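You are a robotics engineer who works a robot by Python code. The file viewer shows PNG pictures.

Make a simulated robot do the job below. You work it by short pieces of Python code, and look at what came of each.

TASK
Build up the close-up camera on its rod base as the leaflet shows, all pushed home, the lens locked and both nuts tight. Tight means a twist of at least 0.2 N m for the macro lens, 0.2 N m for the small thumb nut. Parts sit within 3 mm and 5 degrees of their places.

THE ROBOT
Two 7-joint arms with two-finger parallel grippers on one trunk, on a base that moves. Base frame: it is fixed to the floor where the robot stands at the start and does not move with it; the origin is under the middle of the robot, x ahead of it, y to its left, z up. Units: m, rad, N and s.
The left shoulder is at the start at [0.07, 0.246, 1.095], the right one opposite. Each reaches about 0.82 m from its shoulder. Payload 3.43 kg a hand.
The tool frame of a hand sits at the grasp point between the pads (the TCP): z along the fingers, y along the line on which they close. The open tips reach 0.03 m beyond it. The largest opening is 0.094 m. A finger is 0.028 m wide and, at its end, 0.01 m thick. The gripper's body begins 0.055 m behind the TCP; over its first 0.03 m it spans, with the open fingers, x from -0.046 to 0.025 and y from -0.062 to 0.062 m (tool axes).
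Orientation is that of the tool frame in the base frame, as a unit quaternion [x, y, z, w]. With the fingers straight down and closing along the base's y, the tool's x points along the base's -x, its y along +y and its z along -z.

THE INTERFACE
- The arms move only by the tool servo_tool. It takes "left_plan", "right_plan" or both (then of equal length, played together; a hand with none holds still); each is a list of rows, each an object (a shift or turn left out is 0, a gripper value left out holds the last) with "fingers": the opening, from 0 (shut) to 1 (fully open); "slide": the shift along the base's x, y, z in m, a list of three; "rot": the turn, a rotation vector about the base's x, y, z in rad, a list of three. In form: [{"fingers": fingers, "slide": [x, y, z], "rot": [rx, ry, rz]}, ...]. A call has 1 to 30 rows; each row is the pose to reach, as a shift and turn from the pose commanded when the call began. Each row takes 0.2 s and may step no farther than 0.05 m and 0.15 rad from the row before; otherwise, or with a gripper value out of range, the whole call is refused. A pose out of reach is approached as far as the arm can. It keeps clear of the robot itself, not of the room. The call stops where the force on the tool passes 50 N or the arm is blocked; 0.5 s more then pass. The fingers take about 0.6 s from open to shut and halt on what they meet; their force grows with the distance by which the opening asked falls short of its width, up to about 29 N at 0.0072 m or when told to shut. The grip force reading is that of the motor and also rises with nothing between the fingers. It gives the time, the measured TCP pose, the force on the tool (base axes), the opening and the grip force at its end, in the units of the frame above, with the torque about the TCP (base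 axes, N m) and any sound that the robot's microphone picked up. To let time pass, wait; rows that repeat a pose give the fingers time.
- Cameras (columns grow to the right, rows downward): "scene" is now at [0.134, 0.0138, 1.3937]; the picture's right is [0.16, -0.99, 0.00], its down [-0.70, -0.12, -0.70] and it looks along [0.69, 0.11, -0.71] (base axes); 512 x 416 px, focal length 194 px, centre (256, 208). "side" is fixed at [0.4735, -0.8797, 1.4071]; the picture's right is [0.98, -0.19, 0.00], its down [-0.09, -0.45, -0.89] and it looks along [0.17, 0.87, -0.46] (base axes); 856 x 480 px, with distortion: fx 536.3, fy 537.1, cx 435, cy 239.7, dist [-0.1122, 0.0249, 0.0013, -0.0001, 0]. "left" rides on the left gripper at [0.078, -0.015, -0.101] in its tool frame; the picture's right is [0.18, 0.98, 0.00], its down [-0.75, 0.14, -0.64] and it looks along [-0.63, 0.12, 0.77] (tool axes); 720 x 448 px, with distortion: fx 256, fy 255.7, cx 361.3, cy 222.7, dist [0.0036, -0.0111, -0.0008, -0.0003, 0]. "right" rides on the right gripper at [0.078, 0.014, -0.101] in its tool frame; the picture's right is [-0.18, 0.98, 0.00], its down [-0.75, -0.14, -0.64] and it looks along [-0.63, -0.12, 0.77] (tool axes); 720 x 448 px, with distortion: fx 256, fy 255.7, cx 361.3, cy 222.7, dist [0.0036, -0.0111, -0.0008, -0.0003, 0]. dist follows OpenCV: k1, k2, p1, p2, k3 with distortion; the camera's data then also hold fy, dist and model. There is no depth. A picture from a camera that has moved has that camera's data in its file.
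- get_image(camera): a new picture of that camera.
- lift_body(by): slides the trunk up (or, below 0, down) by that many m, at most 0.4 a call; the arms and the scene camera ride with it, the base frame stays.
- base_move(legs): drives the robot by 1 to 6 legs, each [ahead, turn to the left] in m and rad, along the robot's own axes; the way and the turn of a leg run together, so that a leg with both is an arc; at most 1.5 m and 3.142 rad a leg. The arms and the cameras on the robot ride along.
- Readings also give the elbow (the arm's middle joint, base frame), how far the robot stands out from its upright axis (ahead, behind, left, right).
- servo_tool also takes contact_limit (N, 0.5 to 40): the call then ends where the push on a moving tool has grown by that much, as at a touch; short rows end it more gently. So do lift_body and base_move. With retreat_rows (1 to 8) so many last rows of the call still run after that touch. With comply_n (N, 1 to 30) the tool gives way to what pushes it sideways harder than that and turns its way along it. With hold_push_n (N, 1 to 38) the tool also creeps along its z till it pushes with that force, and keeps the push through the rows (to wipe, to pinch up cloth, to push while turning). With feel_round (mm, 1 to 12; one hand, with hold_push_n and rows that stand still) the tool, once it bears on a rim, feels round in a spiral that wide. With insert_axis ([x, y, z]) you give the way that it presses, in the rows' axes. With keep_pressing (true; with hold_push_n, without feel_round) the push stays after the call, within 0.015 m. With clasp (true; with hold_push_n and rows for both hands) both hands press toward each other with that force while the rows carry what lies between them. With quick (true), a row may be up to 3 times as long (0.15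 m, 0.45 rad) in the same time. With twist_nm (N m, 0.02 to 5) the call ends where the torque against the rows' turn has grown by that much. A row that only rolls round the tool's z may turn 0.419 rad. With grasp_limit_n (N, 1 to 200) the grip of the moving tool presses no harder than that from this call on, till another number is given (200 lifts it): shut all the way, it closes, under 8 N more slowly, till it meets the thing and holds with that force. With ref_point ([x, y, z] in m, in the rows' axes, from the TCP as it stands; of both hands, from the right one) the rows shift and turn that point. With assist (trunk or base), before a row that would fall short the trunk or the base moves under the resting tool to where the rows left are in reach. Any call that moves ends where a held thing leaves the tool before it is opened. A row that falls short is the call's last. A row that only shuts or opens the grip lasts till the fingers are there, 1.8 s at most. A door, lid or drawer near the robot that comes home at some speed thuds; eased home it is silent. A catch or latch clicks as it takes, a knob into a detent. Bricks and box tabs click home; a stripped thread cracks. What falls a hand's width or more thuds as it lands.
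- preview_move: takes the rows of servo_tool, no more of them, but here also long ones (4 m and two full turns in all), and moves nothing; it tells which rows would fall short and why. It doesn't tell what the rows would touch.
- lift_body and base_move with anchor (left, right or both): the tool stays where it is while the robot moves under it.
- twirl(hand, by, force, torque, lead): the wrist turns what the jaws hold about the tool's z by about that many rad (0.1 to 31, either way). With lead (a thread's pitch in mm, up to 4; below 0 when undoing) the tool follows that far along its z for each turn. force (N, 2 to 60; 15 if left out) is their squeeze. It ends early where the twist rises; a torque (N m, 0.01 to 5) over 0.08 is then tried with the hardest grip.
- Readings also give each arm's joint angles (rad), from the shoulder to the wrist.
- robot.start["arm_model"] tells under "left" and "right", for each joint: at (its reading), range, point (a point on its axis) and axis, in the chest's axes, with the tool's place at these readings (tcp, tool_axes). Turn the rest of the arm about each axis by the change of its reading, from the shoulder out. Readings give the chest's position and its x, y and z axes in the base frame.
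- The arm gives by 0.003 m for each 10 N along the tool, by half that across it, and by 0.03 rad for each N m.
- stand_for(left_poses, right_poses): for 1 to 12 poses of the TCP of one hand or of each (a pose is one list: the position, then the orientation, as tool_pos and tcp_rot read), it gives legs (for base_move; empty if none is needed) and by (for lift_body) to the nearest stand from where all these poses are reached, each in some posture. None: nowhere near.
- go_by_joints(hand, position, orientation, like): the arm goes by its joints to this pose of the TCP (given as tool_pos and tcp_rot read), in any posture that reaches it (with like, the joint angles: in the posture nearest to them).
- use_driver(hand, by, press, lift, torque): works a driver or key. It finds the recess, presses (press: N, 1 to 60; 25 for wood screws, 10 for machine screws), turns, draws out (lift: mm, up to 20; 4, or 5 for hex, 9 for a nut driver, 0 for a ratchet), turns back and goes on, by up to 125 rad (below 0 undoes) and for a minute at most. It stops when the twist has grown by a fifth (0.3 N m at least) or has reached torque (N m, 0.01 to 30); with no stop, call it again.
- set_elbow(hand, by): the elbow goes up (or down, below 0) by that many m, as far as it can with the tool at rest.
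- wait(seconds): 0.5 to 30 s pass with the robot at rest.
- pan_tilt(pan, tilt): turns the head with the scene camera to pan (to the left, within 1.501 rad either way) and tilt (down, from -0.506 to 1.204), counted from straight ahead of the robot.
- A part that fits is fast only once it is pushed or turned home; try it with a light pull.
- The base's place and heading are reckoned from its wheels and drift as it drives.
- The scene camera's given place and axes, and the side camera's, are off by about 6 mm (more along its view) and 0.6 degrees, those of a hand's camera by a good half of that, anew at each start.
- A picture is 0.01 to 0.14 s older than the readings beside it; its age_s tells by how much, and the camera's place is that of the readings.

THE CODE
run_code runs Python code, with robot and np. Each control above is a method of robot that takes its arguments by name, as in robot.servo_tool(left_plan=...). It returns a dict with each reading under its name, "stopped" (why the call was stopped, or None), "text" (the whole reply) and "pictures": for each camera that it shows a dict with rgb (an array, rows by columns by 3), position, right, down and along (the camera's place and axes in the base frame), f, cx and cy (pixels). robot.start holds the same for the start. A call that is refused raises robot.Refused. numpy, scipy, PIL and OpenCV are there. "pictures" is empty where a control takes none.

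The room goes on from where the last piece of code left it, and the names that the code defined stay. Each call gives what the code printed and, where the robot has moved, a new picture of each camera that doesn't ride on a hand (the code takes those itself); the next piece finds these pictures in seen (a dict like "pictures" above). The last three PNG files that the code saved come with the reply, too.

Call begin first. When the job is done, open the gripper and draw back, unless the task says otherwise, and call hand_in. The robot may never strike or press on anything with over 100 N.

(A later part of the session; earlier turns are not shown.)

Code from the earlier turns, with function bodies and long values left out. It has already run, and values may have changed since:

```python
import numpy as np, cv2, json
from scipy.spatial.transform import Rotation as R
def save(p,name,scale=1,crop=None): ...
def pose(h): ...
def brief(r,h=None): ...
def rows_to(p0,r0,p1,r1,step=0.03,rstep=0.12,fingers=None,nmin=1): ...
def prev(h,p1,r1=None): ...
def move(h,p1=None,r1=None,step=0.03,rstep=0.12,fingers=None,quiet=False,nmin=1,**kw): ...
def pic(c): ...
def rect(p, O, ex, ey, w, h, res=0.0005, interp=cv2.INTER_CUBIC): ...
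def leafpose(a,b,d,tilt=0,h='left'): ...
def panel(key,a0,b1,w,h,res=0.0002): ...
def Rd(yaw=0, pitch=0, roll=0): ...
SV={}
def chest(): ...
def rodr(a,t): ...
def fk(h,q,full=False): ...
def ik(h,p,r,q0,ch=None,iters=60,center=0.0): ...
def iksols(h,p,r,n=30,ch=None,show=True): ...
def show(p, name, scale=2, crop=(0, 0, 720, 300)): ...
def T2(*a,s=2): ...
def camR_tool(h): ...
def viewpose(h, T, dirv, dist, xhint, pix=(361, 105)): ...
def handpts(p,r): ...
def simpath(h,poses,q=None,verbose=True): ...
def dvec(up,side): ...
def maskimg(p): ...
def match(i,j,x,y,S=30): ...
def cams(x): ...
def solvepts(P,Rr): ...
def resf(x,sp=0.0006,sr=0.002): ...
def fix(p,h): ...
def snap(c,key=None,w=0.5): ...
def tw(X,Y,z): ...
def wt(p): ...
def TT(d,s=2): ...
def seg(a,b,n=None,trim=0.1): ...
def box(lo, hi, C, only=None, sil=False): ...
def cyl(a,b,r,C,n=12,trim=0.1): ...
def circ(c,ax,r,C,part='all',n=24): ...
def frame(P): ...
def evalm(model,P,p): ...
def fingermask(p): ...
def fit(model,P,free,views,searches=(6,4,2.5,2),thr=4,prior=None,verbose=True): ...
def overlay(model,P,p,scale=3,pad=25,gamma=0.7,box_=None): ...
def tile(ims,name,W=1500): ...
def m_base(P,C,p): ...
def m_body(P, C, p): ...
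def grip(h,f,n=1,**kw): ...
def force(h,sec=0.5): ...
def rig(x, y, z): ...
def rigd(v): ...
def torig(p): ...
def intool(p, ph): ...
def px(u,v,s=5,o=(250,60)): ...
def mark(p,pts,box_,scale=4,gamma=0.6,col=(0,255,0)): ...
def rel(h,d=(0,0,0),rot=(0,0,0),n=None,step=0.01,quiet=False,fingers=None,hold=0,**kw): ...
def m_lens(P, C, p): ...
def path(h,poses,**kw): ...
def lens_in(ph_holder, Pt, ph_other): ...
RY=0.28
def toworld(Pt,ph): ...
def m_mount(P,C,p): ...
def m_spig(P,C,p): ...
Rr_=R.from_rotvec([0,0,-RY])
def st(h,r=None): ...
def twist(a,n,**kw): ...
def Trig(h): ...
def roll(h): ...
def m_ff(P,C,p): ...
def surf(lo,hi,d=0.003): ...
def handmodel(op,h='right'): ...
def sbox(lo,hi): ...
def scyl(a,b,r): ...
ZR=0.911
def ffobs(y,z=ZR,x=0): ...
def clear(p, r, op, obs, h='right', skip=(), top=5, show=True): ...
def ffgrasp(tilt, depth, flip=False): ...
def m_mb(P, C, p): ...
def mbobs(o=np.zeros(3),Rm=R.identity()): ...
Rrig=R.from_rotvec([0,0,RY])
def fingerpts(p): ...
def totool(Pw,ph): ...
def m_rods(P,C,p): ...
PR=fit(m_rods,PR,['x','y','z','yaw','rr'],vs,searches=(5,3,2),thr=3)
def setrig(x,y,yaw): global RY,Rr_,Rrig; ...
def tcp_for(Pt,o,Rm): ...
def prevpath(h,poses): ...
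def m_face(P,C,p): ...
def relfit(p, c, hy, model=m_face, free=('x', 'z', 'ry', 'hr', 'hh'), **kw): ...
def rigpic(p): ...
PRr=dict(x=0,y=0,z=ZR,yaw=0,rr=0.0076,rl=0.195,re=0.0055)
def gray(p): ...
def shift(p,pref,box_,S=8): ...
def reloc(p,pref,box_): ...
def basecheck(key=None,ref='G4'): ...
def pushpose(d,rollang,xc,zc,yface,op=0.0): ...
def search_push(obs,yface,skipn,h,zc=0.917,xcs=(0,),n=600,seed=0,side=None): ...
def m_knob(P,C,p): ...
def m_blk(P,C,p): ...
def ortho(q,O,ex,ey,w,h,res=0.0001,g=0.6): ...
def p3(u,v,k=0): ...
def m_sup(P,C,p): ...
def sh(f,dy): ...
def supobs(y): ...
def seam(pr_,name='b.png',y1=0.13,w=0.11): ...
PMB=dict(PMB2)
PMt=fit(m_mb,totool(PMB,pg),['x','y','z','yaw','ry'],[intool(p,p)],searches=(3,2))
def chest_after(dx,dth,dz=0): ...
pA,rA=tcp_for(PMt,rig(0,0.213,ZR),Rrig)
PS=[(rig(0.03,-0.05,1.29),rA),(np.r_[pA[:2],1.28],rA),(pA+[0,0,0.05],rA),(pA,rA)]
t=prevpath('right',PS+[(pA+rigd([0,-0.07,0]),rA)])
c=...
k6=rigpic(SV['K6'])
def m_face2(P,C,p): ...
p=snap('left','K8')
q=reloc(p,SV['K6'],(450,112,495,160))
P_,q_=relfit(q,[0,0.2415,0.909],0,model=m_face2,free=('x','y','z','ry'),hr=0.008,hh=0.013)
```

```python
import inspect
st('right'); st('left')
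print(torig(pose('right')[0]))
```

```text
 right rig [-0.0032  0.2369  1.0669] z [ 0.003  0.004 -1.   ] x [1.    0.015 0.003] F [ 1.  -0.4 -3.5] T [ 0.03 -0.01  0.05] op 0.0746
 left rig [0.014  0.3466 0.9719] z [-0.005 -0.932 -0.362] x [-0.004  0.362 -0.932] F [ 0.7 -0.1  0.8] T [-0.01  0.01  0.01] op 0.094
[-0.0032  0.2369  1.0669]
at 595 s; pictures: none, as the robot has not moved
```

```python
rel('right',rot=(0,0,-0.006),n=1,quiet=True)
r=rel('right',rigd([0,-0.02,0]),step=0.001,contact_limit=5)
p=snap('left','L1'); save(p,'l1.png',2)
```

```text
t=599.8 stop=stopped in row 18 (right hand): the force on the tool changed by as much as was asked; the commanded pose now lies on the row's line, as far along as the tool got
  right p=[0.4337, 0.3573, 1.0691] q=[0.99, 0.139, 0.0, -0.009] F=[-0.6, 2.4, -1.6] T=[0.19, 0.11, -0.02] op=0.0744 g=27.8 j=[2.093, -0.007, 1.091, 1.496, -0.574, -1.395, -1.185]
  >> right joints allow a turn about the tool's z of: [1.92, -2.618] | stopped in row 18 (right hand): the force on the tool changed by as much as was asked; the commanded pose now lies on the row's line, as far along as the tool got
   rig [-0.0028  0.2239  1.0691] Frig [ 0.1  2.5 -1.6]
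at 600 s; pictures: scene, side, l1.png
```

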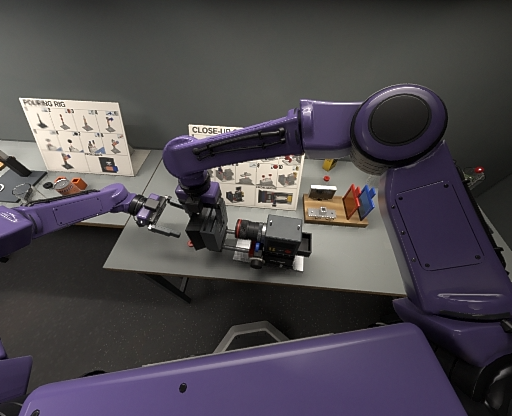

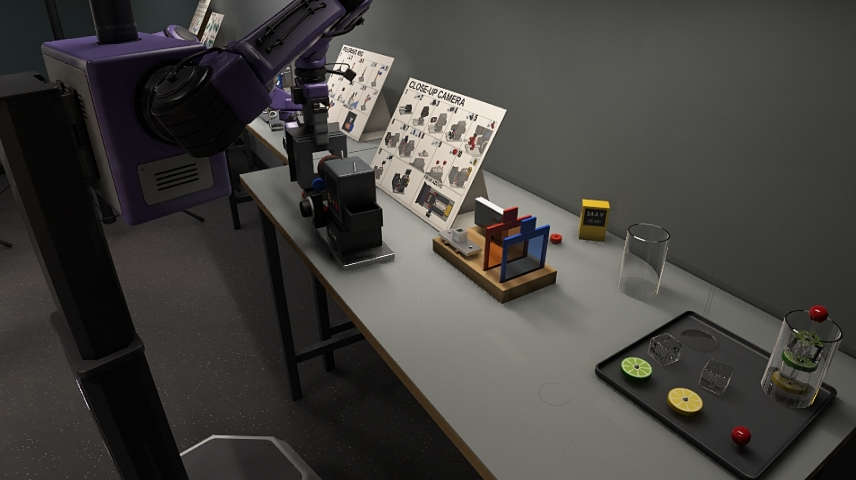

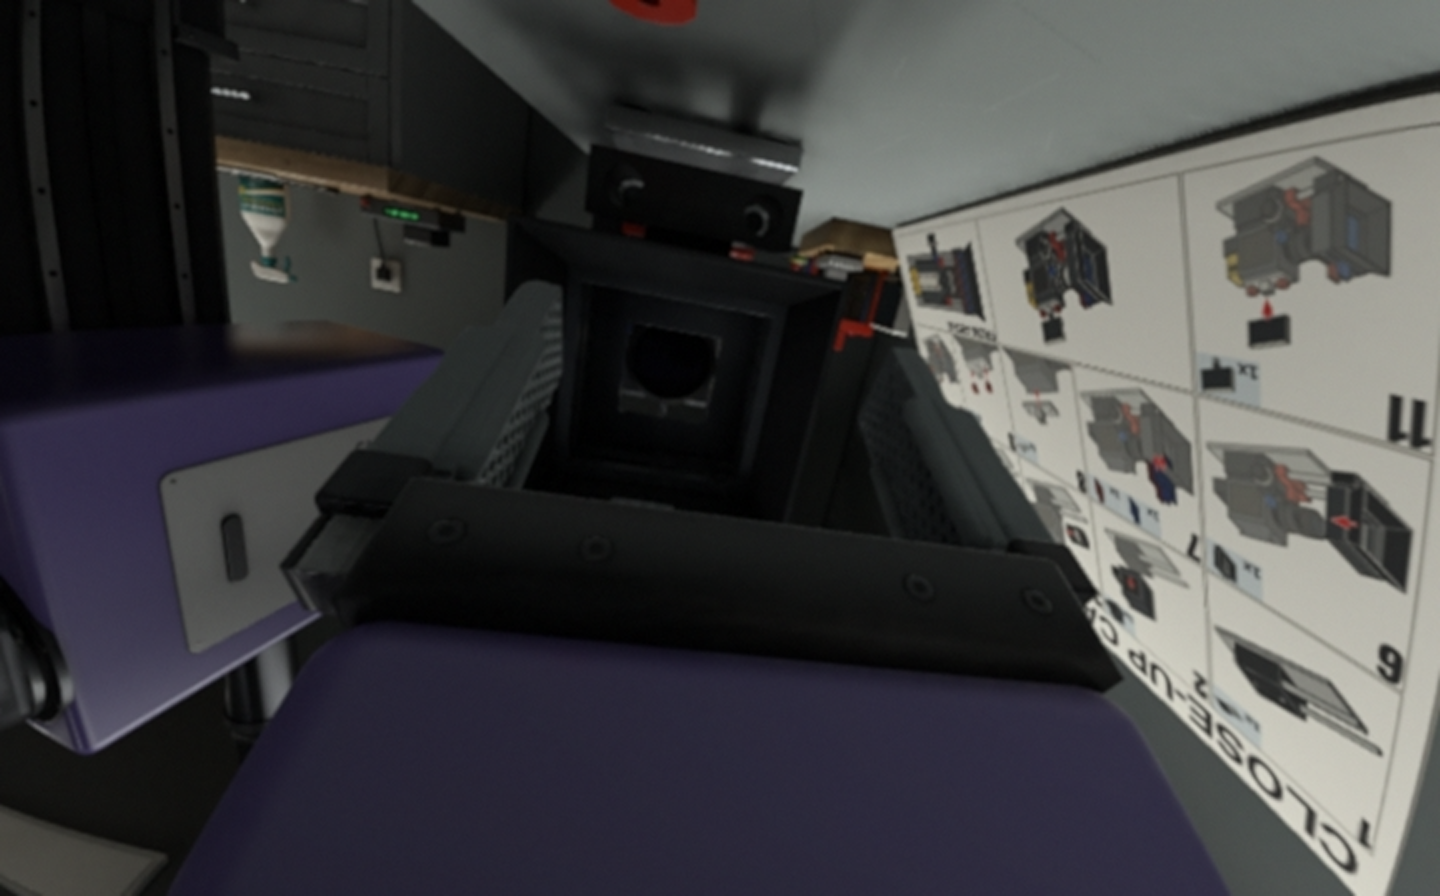

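```python
print(force('right'))
st('right')
p=snap('left','L1'); 
a=mark(p,[],(280,40,420,140),scale=8,gamma=0.5); b=mark(SV['K6'],[],(280,40,420,140),scale=8,gamma=0.5)
tile([b,a],'l1.png',2000)
q=snap('right','R1'); save(q,'r1.png',2)
```

```text
(array([-1.2,  1.4, -0.4]), array([0.21, 0.15, 0.04]))
 right rig [-0.0041  0.2231  1.07  ] z [ 0.001  0.01  -1.   ] x [1.    0.013 0.001] F [-0.8  1.7 -0.4] T [0.24 0.09 0.04] op 0.0744
at 602 s; pictures: scene, side, l1.png, r1.png
```

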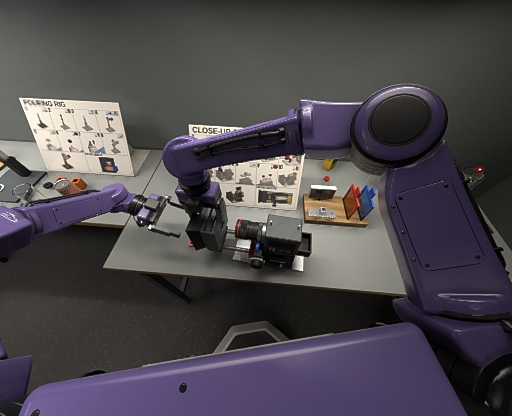

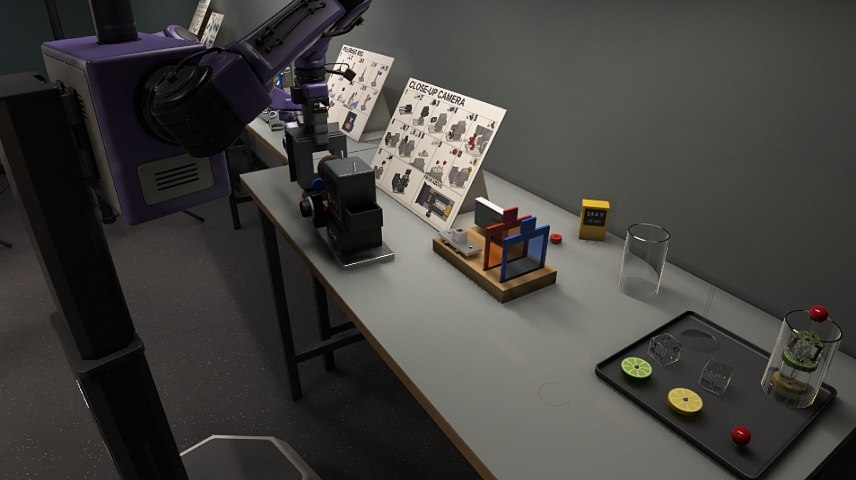

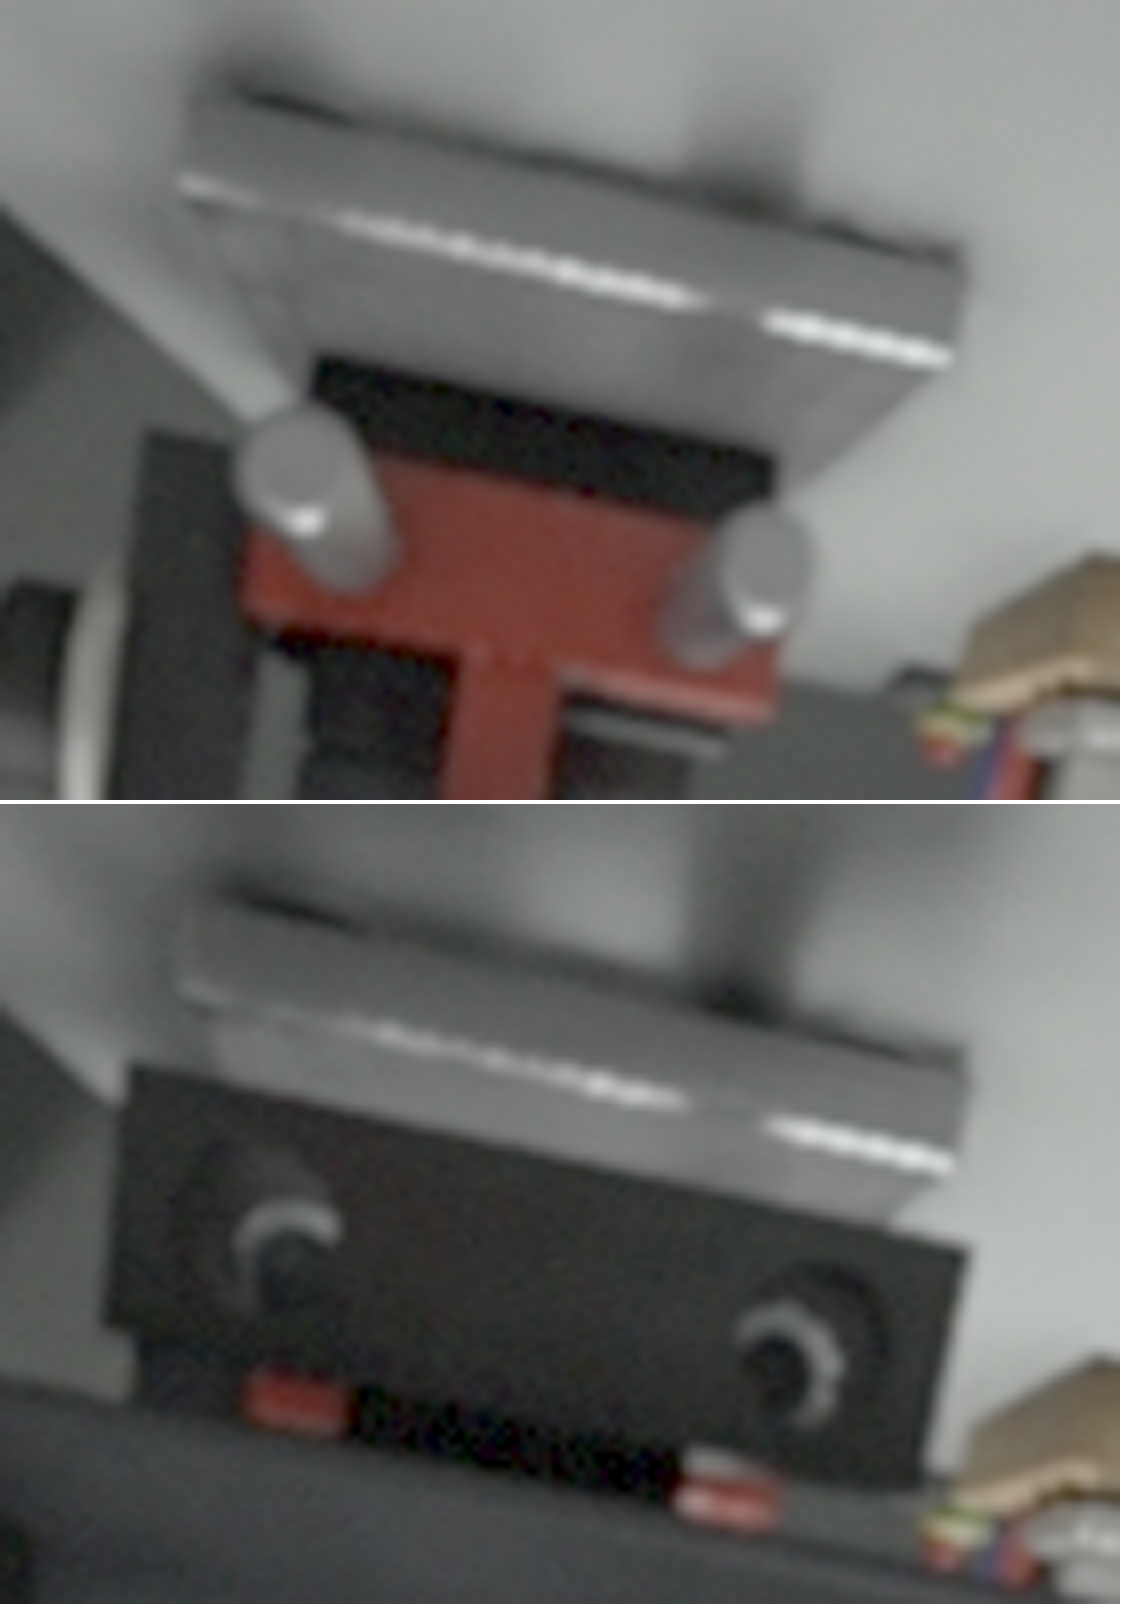

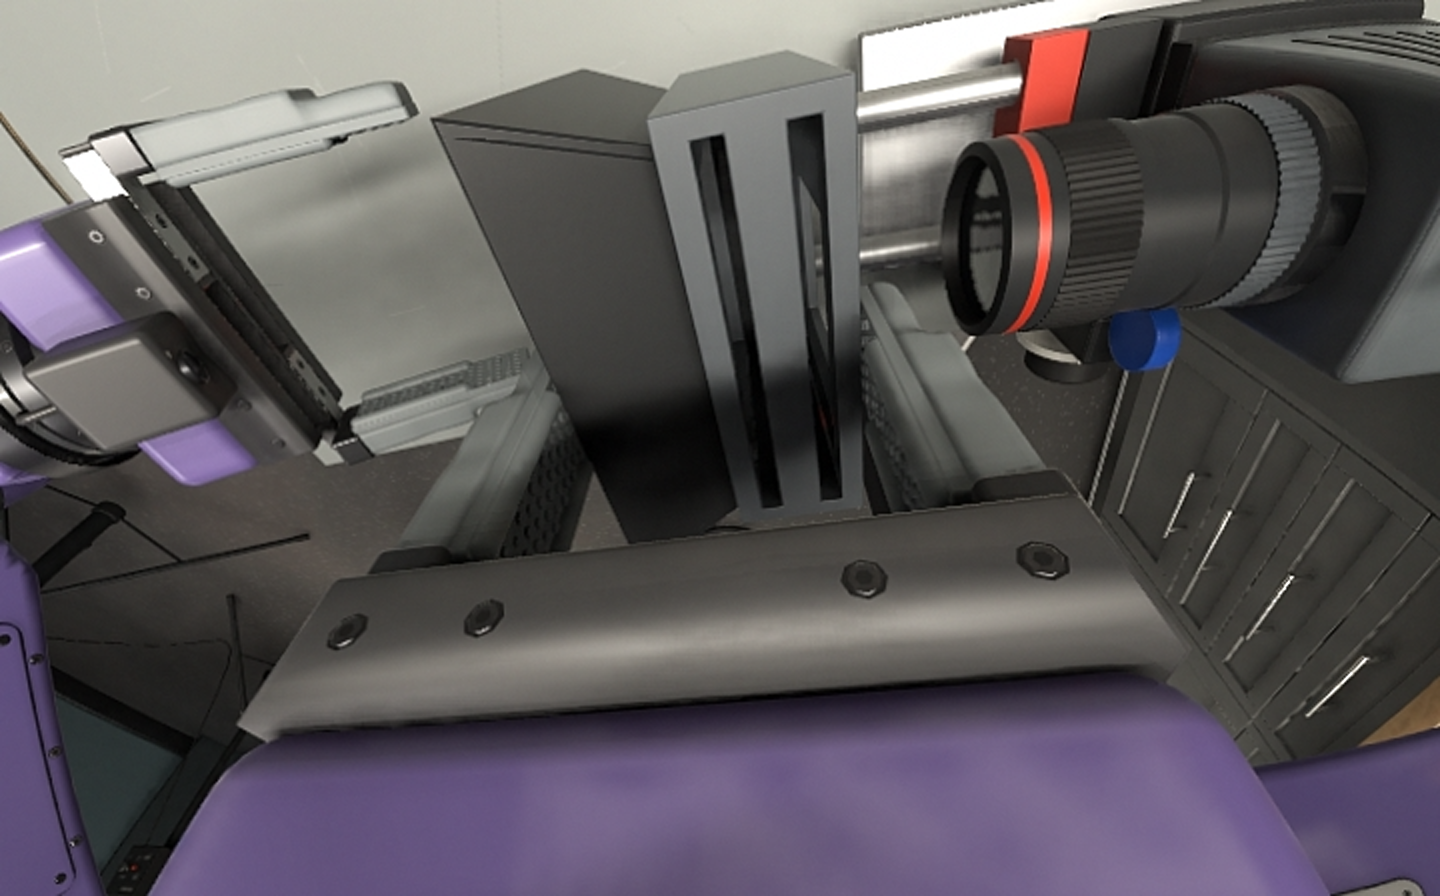

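```python
r=rel('right',rigd([0,-0.015,0]),step=0.001,contact_limit=5)
print(force('right')); st('right')
p=snap('left','L2'); 
a=mark(p,[],(280,40,420,140),scale=6,gamma=0.5); tile([a],'l1.png',2000)
q=snap('right','R2'); save(q,'r1.png',1.5)
```

```text
t=603.4 stop=stopped in row 5 (right hand): the force on the tool changed by as much as was asked; the commanded pose now lies on the row's line, as far along as the tool got
  right p=[0.434, 0.3526, 1.0678] q=[0.99, 0.144, 0.001, 0.001] F=[0.7, -1.0, -1.7] T=[-0.05, -0.03, -0.02] op=0.0744 g=28.0 j=[2.096, -0.014, 1.086, 1.491, -0.56, -1.417, -1.189]
  >> right joints allow a turn about the tool's z of: [1.92, -2.618] | stopped in row 5 (right hand): the force on the tool changed by as much as was asked; the commanded pose now lies on the row's line, as far along as the tool got
   rig [-0.0038  0.2193  1.0678] Frig [ 0.4 -1.2 -1.7]
(array([ 0.3,  0. , -0.5]), array([-0.09, -0.03, -0.05]))
 right rig [-0.0037  0.2195  1.0679] z [ 0.002 -0.    -1.   ] x [1.    0.009 0.002] F [ 0.3 -0.1 -0.5] T [-0.09 -0.   -0.05] op 0.0744
at 605 s; pictures: scene, side, l1.png, r1.png
```

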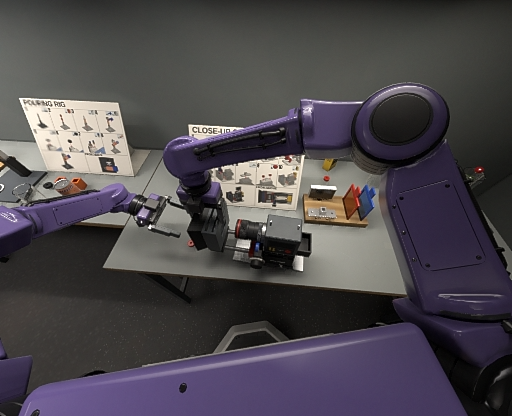

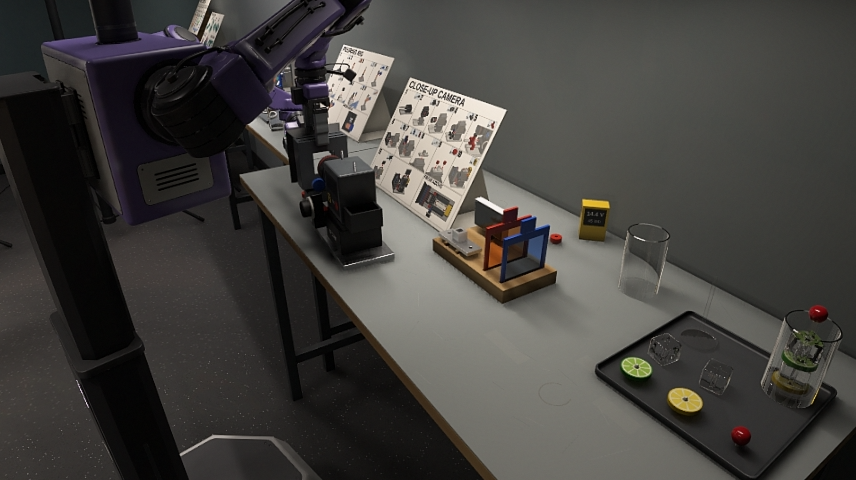

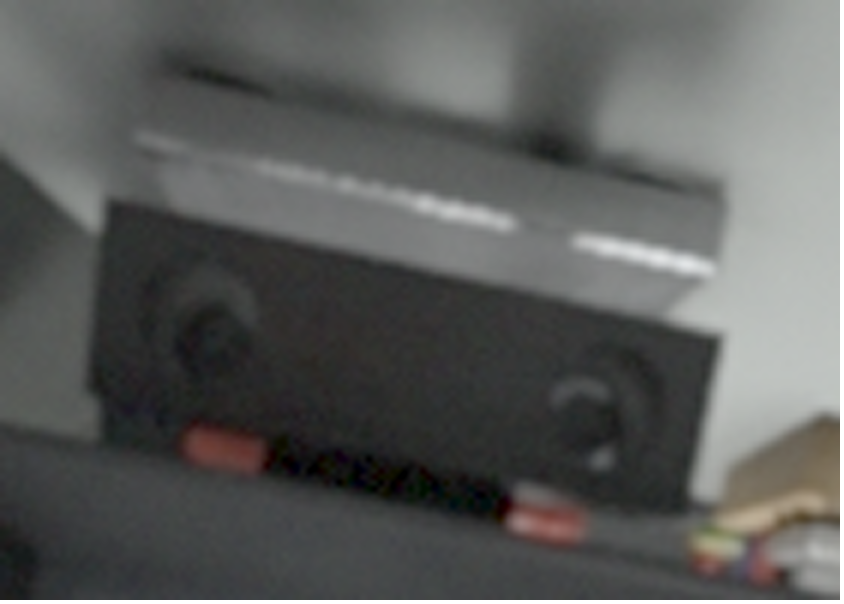

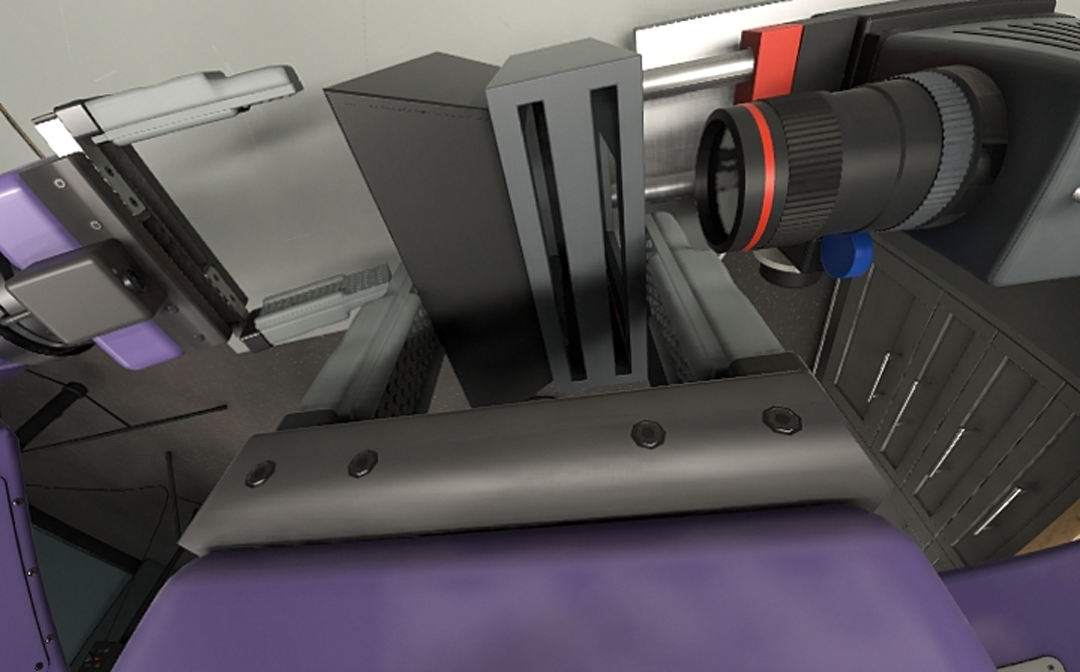

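```python
for k in range(6):
    y=torig(pose('right')[0])[1]
    if y<0.187: break
    r=rel('right',rigd([0,-(y-0.185),0]),step=0.0015,contact_limit=6,quiet=True)
    F,T=force('right'); st('right')
    Fr=R.from_rotvec([0,0,-RY]).apply(F)
    if abs(Fr[1])>4: break
q=snap('right','R3'); save(q,'r1.png',1.5)
p=snap('left','L3'); 
a=mark(p,[],(280,40,420,140),scale=6,gamma=0.5); tile([a],'l1.png',2000)
```

```text
t=606.6 stop=stopped in row 5 (right hand): the force on the tool changed by as much as was asked; the commanded pose now lies on the row's line, as far along as the tool got
  right p=[0.4355, 0.3483, 1.0687] q=[0.99, 0.143, 0.001, 0.0] F=[-0.6, -0.3, -1.6] T=[-0.11, -0.09, 0.03] op=0.0744 g=27.5 j=[2.103, 0.0, 1.082, 1.511, -0.564, -1.408, -1.189]
  >> right joints allow a turn about the tool's z of: [1.92, -2.618] | stopped in row 5 (right hand): the force on the tool changed by as much as was asked; the commanded pose now lies on the row's line, as far along as the tool got
   rig [-0.0035  0.2147  1.0687] Frig [-0.7 -0.1 -1.6]
 right rig [-0.0035  0.2148  1.0688] z [ 0.004 -0.001 -1.   ] x [1.    0.011 0.004] F [ 1.3 -0.6 -0.6] T [-0.08 -0.04  0.02] op 0.0744
t=608.6 stop=stopped in row 5 (right hand): the force on the tool changed by as much as was asked; the commanded pose now lies on the row's line, as far along as the tool got
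  right p=[0.4359, 0.344, 1.0678] q=[0.99, 0.144, 0.003, 0.001] F=[1.6, 0.6, -3.8] T=[0.03, -0.06, 0.01] op=0.0744 g=27.8 j=[2.11, 0.01, 1.08, 1.529, -0.567, -1.401, -1.189]
  >> right joints allow a turn about the tool's z of: [1.92, -2.618] | stopped in row 5 (right hand): the force on the tool changed by as much as was asked; the commanded pose now lies on the row's line, as far along as the tool got
   rig [-0.0043  0.2105  1.0678] Frig [ 1.7  0.1 -3.8]
 right rig [-0.0042  0.2106  1.0678] z [ 0.004 -0.003 -1.   ] x [1.    0.011 0.004] F [-0.4  0.9  1.4] T [-0.13  0.06  0.04] op 0.0744
t=610.7 stop=stopped in row 5 (right hand): the force on the tool changed by as much as was asked; the commanded pose now lies on the row's line, as far along as the tool got
  right p=[0.4376, 0.3403, 1.0684] q=[0.99, 0.144, 0.002, 0.001] F=[0.1, -0.9, -4.1] T=[0.06, 0.05, 0.03] op=0.0743 g=28.0 j=[2.115, 0.023, 1.077, 1.545, -0.567, -1.396, -1.19]
  >> right joints allow a turn about the tool's z of: [2.094, -2.618] | stopped in row 5 (right hand): the force on the tool changed by as much as was asked; the commanded pose now lies on the row's line, as far along as the tool got
   rig [-0.0037  0.2065  1.0684] Frig [-0.2 -0.9 -4.1]
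 right rig [-0.0036  0.2068  1.0684] z [ 0.004 -0.003 -1.   ] x [1.    0.011 0.004] F [ 0.2  0.6 -0.9] T [-0.12  0.06 -0.01] op 0.0743
t=612.5 stop=stopped in row 4 (right hand): the force on the tool changed by as much as was asked; the commanded pose now lies on the row's line, as far along as the tool got
  right p=[0.4385, 0.3395, 1.0693] q=[0.99, 0.144, 0.002, 0.001] F=[-0.1, -1.1, -1.5] T=[-0.03, -0.02, 0.01] op=0.0743 g=27.8 j=[2.119, 0.028, 1.073, 1.553, -0.569, -1.393, -1.192]
  >> right joints allow a turn about the tool's z of: [2.094, -2.618] | stopped in row 4 (right hand): the force on the tool changed by as much as was asked; the commanded pose now lies on the row's line, as far along as the tool got
   rig [-0.003   0.2054  1.0693] Frig [-0.4 -1.  -1.5]
 right rig [-0.0029  0.2055  1.0692] z [ 0.004 -0.003 -1.   ] x [1.    0.009 0.004] F [ 1.4 -0.6  0.5] T [-0.12  0.1  -0.01] op 0.0743
t=614.6 stop=stopped in row 5 (right hand): the force on the tool changed by as much as was asked; the commanded pose now lies on the row's line, as far along as the tool got
  right p=[0.4382, 0.3369, 1.0693] q=[0.99, 0.144, 0.002, 0.001] F=[0.2, -0.1, -2.7] T=[-0.06, 0.03, -0.02] op=0.0743 g=27.7 j=[2.124, 0.037, 1.072, 1.566, -0.571, -1.388, -1.194]
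  >> right joints allow a turn about the tool's z of: [2.094, -2.618] | stopped in row 5 (right hand): the force on the tool changed by as much as was asked; the commanded pose now lies on the row's line, as far along as the tool got
   rig [-0.004   0.203   1.0693] Frig [ 0.2 -0.2 -2.7]
 right rig [-0.0039  0.2032  1.0693] z [ 0.004 -0.003 -1.   ] x [1.    0.011 0.004] F [-0.  -0.8  0.8] T [-0.12  0.09 -0.01] op 0.0743
t=616.5 stop=stopped in row 5 (right hand): the force on the tool changed by as much as was asked; the commanded pose now lies on the row's line, as far along as the tool got
  right p=[0.4399, 0.3334, 1.0683] q=[0.99, 0.144, 0.002, 0.001] F=[0.1, 0.3, -3.9] T=[0.04, 0.02, 0.0] op=0.0743 g=28.0 j=[2.128, 0.045, 1.068, 1.578, -0.572, -1.382, -1.194]
  >> right joints allow a turn about the tool's z of: [2.094, -2.618] | stopped in row 5 (right hand): the force on the tool changed by as much as was asked; the commanded pose now lies on the row's line, as far along as the tool got
   rig [-0.0033  0.1992  1.0683] Frig [ 0.2  0.3 -3.9]
 right rig [-0.0032  0.1997  1.0683] z [ 0.004 -0.003 -1.   ] x [1.    0.011 0.004] F [ 0.5 -0.2  0. ] T [-0.07  0.08  0.01] op 0.0743
at 618 s; pictures: scene, side, r1.png, l1.png
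```

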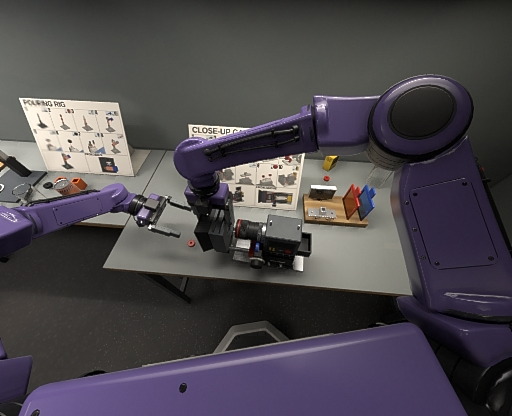

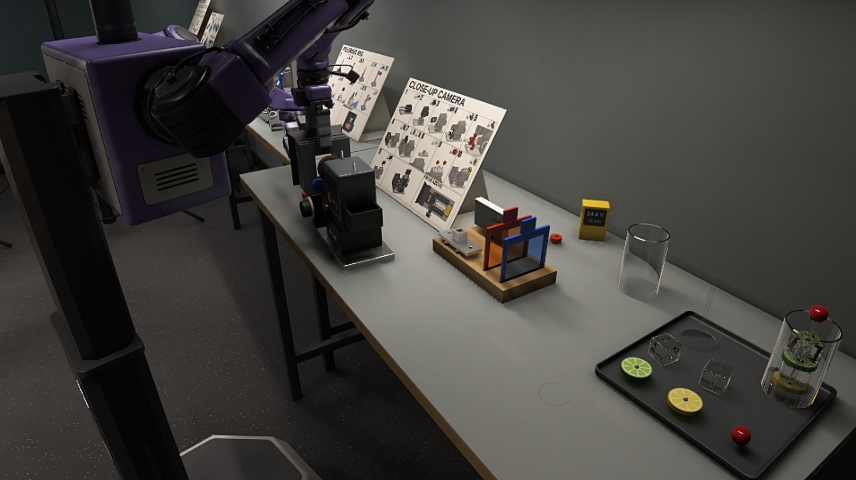

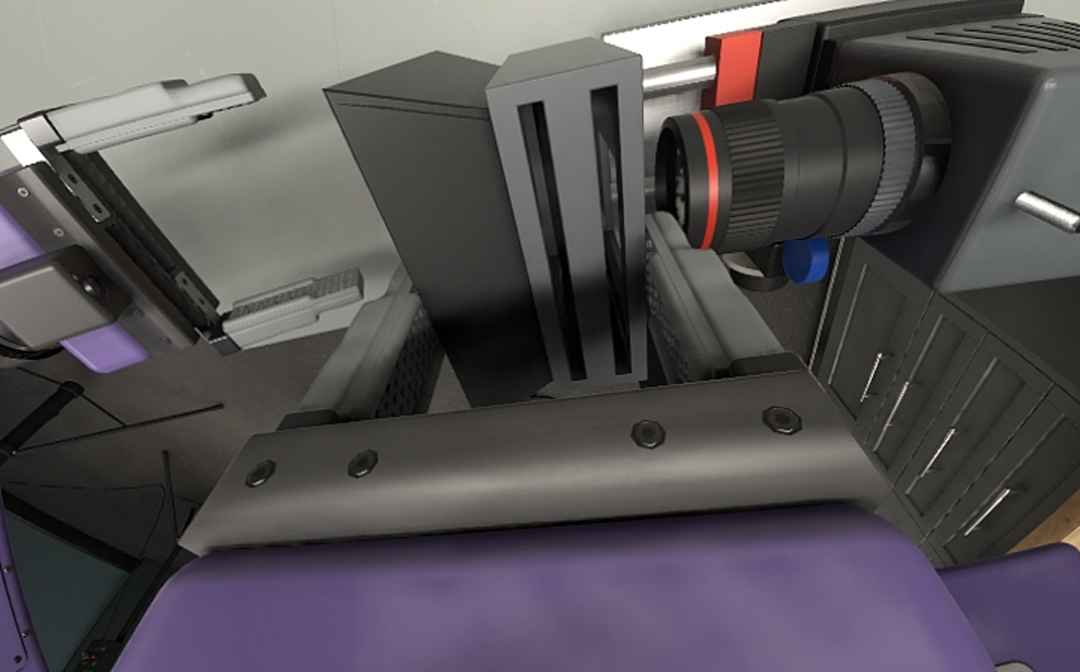

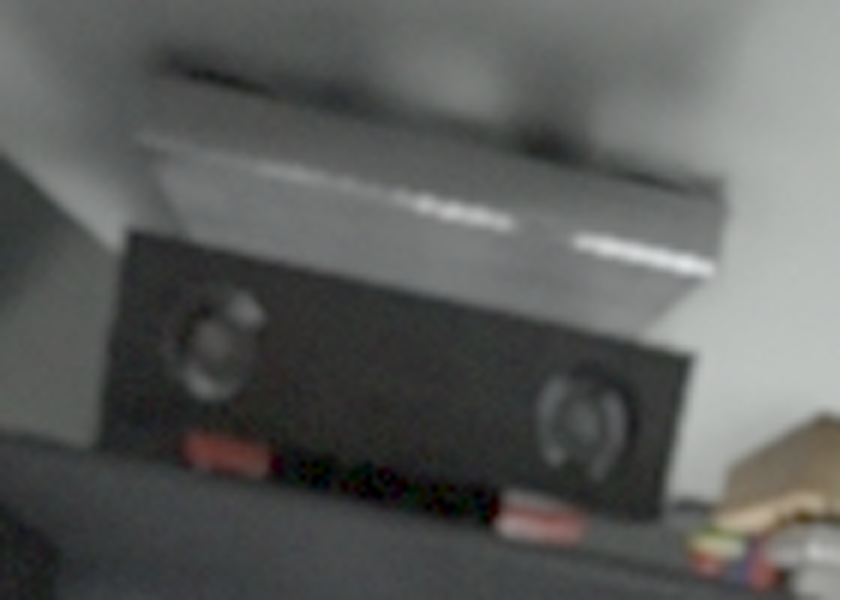

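```python
for k in range(5):
    y=torig(pose('right')[0])[1]
    if y<0.184: break
    r=rel('right',rigd([0,-(y-0.182),0]),step=0.001,contact_limit=9,quiet=True)
    F,T=force('right'); st('right')
    Fr=R.from_rotvec([0,0,-RY]).apply(F)
    if abs(Fr[1])>4: break
q=snap('right','R4'); save(q,'r1.png',1.5)
p=snap('left','L4'); 
a=mark(p,[],(280,40,420,140),scale=6,gamma=0.5); tile([a],'l1.png',2000)
```

```text
right rig [-0.0048  0.1859  1.07  ] z [-0.     0.012 -1.   ] x [ 1.     0.009 -0.   ] F [0.6 8.7 0.4] T [ 0.28  0.16 -0.05] op 0.0743
at 624 s; pictures: scene, side, r1.png, l1.png
```

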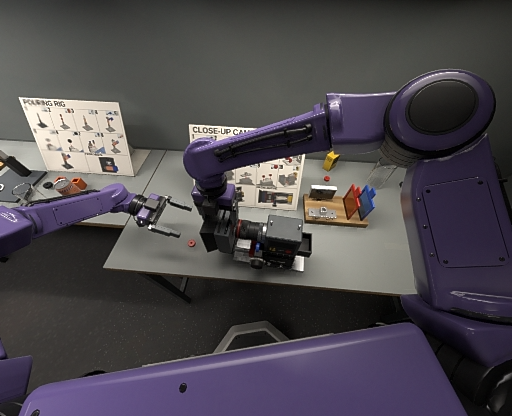

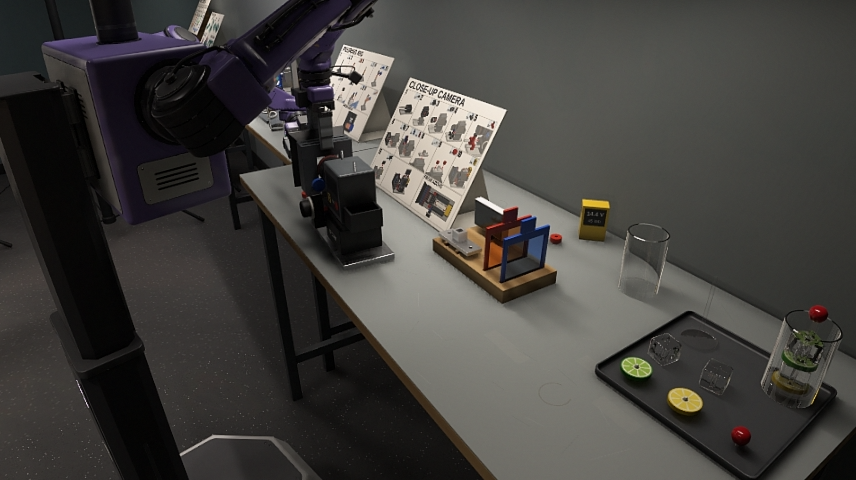

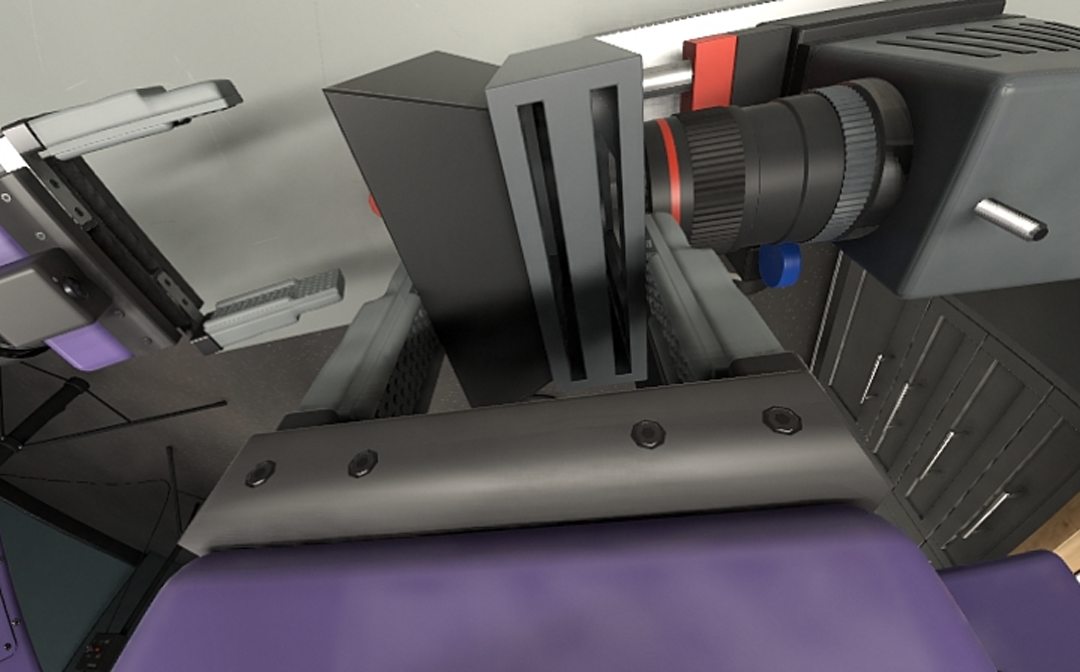

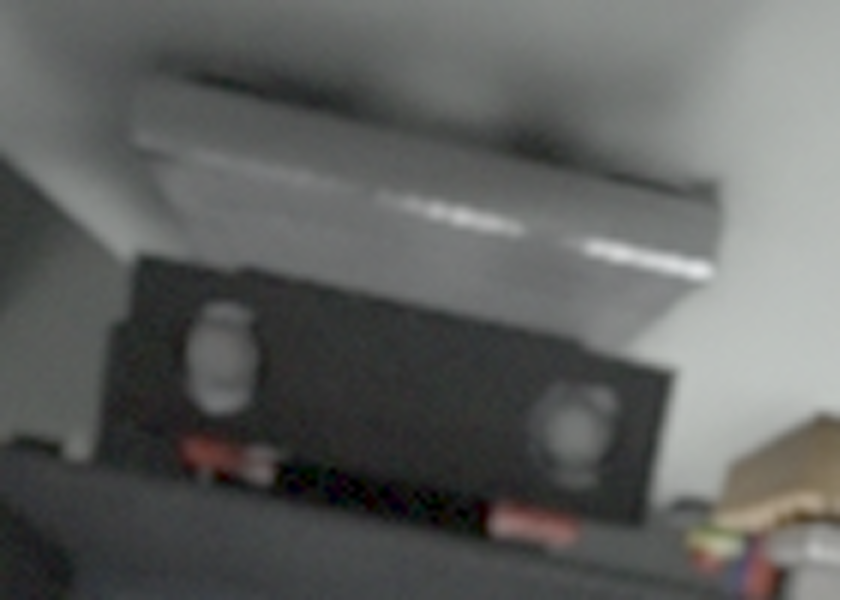

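```python
r=rel('right',rigd([0,0.002,0]),n=2,quiet=True)
F,T=force('right'); st('right')
print(PMt,PMB)
q=snap('right','R5'); p=snap('left','L5')
a=mark(q,[],(380,0,720,230),scale=4,gamma=0.6); tile([a],'r1.png',2000)
```

```text
right rig [-0.0047  0.186   1.07  ] z [-0.     0.012 -1.   ] x [ 1.     0.011 -0.   ] F [1.4 4.4 0.8] T [ 0.25  0.15 -0.03] op 0.0743
{'x': np.float64(0.00031059357459133053), 'y': np.float64(0.037489989709663954), 'z': np.float64(0.15583292941625096), 'yaw': np.float64(0.005743939746870138), 'w': np.float64(0.05882010249624911), 'z0': np.float64(0.028108555166642887), 'z1': np.float64(0.14140244297004062), 'd': np.float64(0.03979476868000113), 'win': np.float64(0.025337890464669912), 's1': np.float64(0.009649915159759841), 's2': np.float64(0.028740159336029508), 'sw': np.float64(0.05309600978235427), 'st': np.float64(0.0031819582409871264), 'hw': np.float64(0.0661798409404928), 'hy': np.float64(0.07419614901119707), 'hz': np.float64(0.15160303133476424), 'rx': 0, 'ry': np.float64(0.0012813429892813448), 'R0': Rotation.from_matrix(array([[ 1.    ,  0.0031,  0.0041],
                            [ 0.0031, -1.    , -0.0039],
                            [ 0.0041,  0.0039, -1.    ]]))} {'x': np.float64(0.7351411446063415), 'y': np.float64(-0.40620605615787625), 'z': 0.8735, 'yaw': 3.568, 'w': np.float64(0.05882010249624911), 'z0': np.float64(0.028108555166642887), 'z1': np.float64(0.14140244297004062), 'd': np.float64(0.03979476868000113), 'win': np.float64(0.025337890464669912), 's1': np.float64(0.009649915159759841), 's2': np.float64(0.028740159336029508), 'sw': np.float64(0.05309600978235427), 'st': np.float64(0.0031819582409871264), 'hw': np.float64(0.0661798409404928), 'hy': np.float64(0.07419614901119707), 'hz': np.float64(0.15160303133476424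)}
at 626 s; pictures: scene, side, r1.png
```

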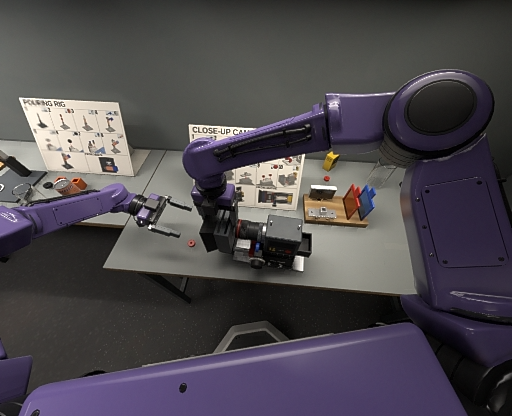

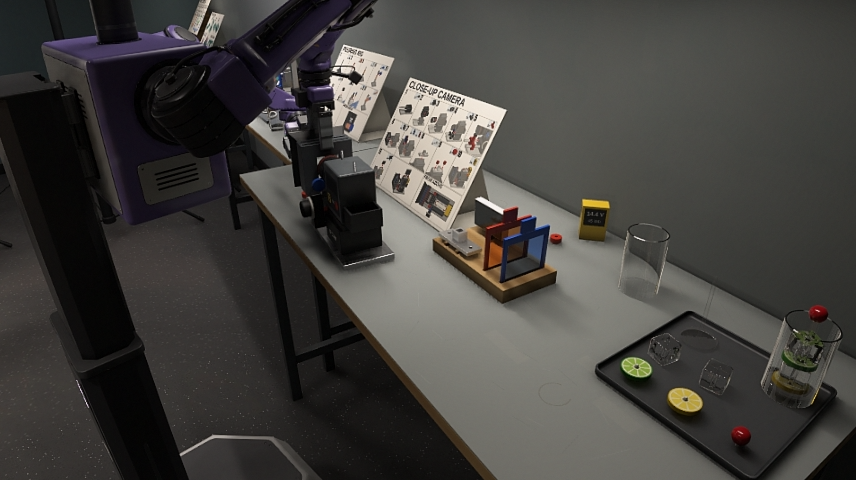

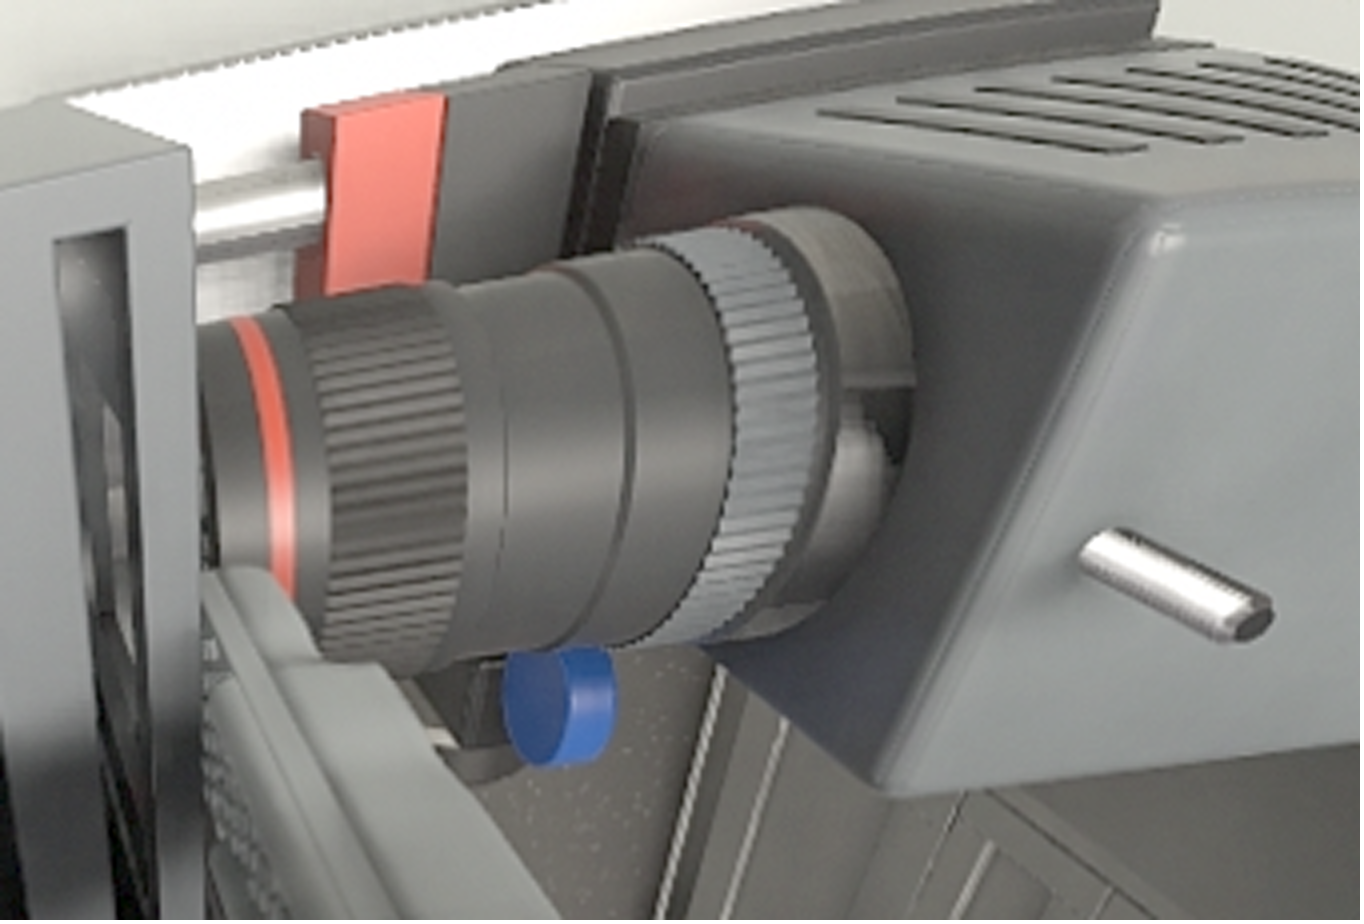

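```python
def FR(h='right',sec=0.5):
    F,T=force(h,sec); Q=R.from_rotvec([0,0,-RY]); return Q.apply(F),Q.apply(T)
r=rel('right',rigd([0,0.0015,0]),rot=rigd([-0.012,0,0]),n=4,quiet=True)
print(FR()); st('right')
r=rel('right',rigd([0,-0.003,0]),rot=rigd([-0.008,0,0]),n=6,quiet=True)
print(FR()); st('right')
q=snap('right','R6'); p=snap('left','L6')
a=mark(q,[],(380,0,720,230),scale=4,gamma=0.6); b=mark(p,[],(280,40,420,140),scale=6,gamma=0.5); tile([a,b],'r1.png',1400)
```

```text
(array([ 0.7963,  1.3326, -0.8   ]), array([ 0.0234, -0.0275, -0.03  ]))
 right rig [-0.0037  0.1853  1.0688] z [ 0.003 -0.008 -1.   ] x [1.    0.009 0.003] F [ 0.8  1.3 -0.8] T [ 0.02 -0.03 -0.03] op 0.0743
(array([ 0.2606,  1.2775, -0.3   ]), array([ 0.1497, -0.0219, -0.03  ]))
 right rig [-0.0043  0.1838  1.0677] z [ 0.001 -0.01  -1.   ] x [1.    0.009 0.001] F [ 0.3  1.3 -0.3] T [ 0.15 -0.02 -0.03] op 0.0743
at 630 s; pictures: scene, side, r1.png
```

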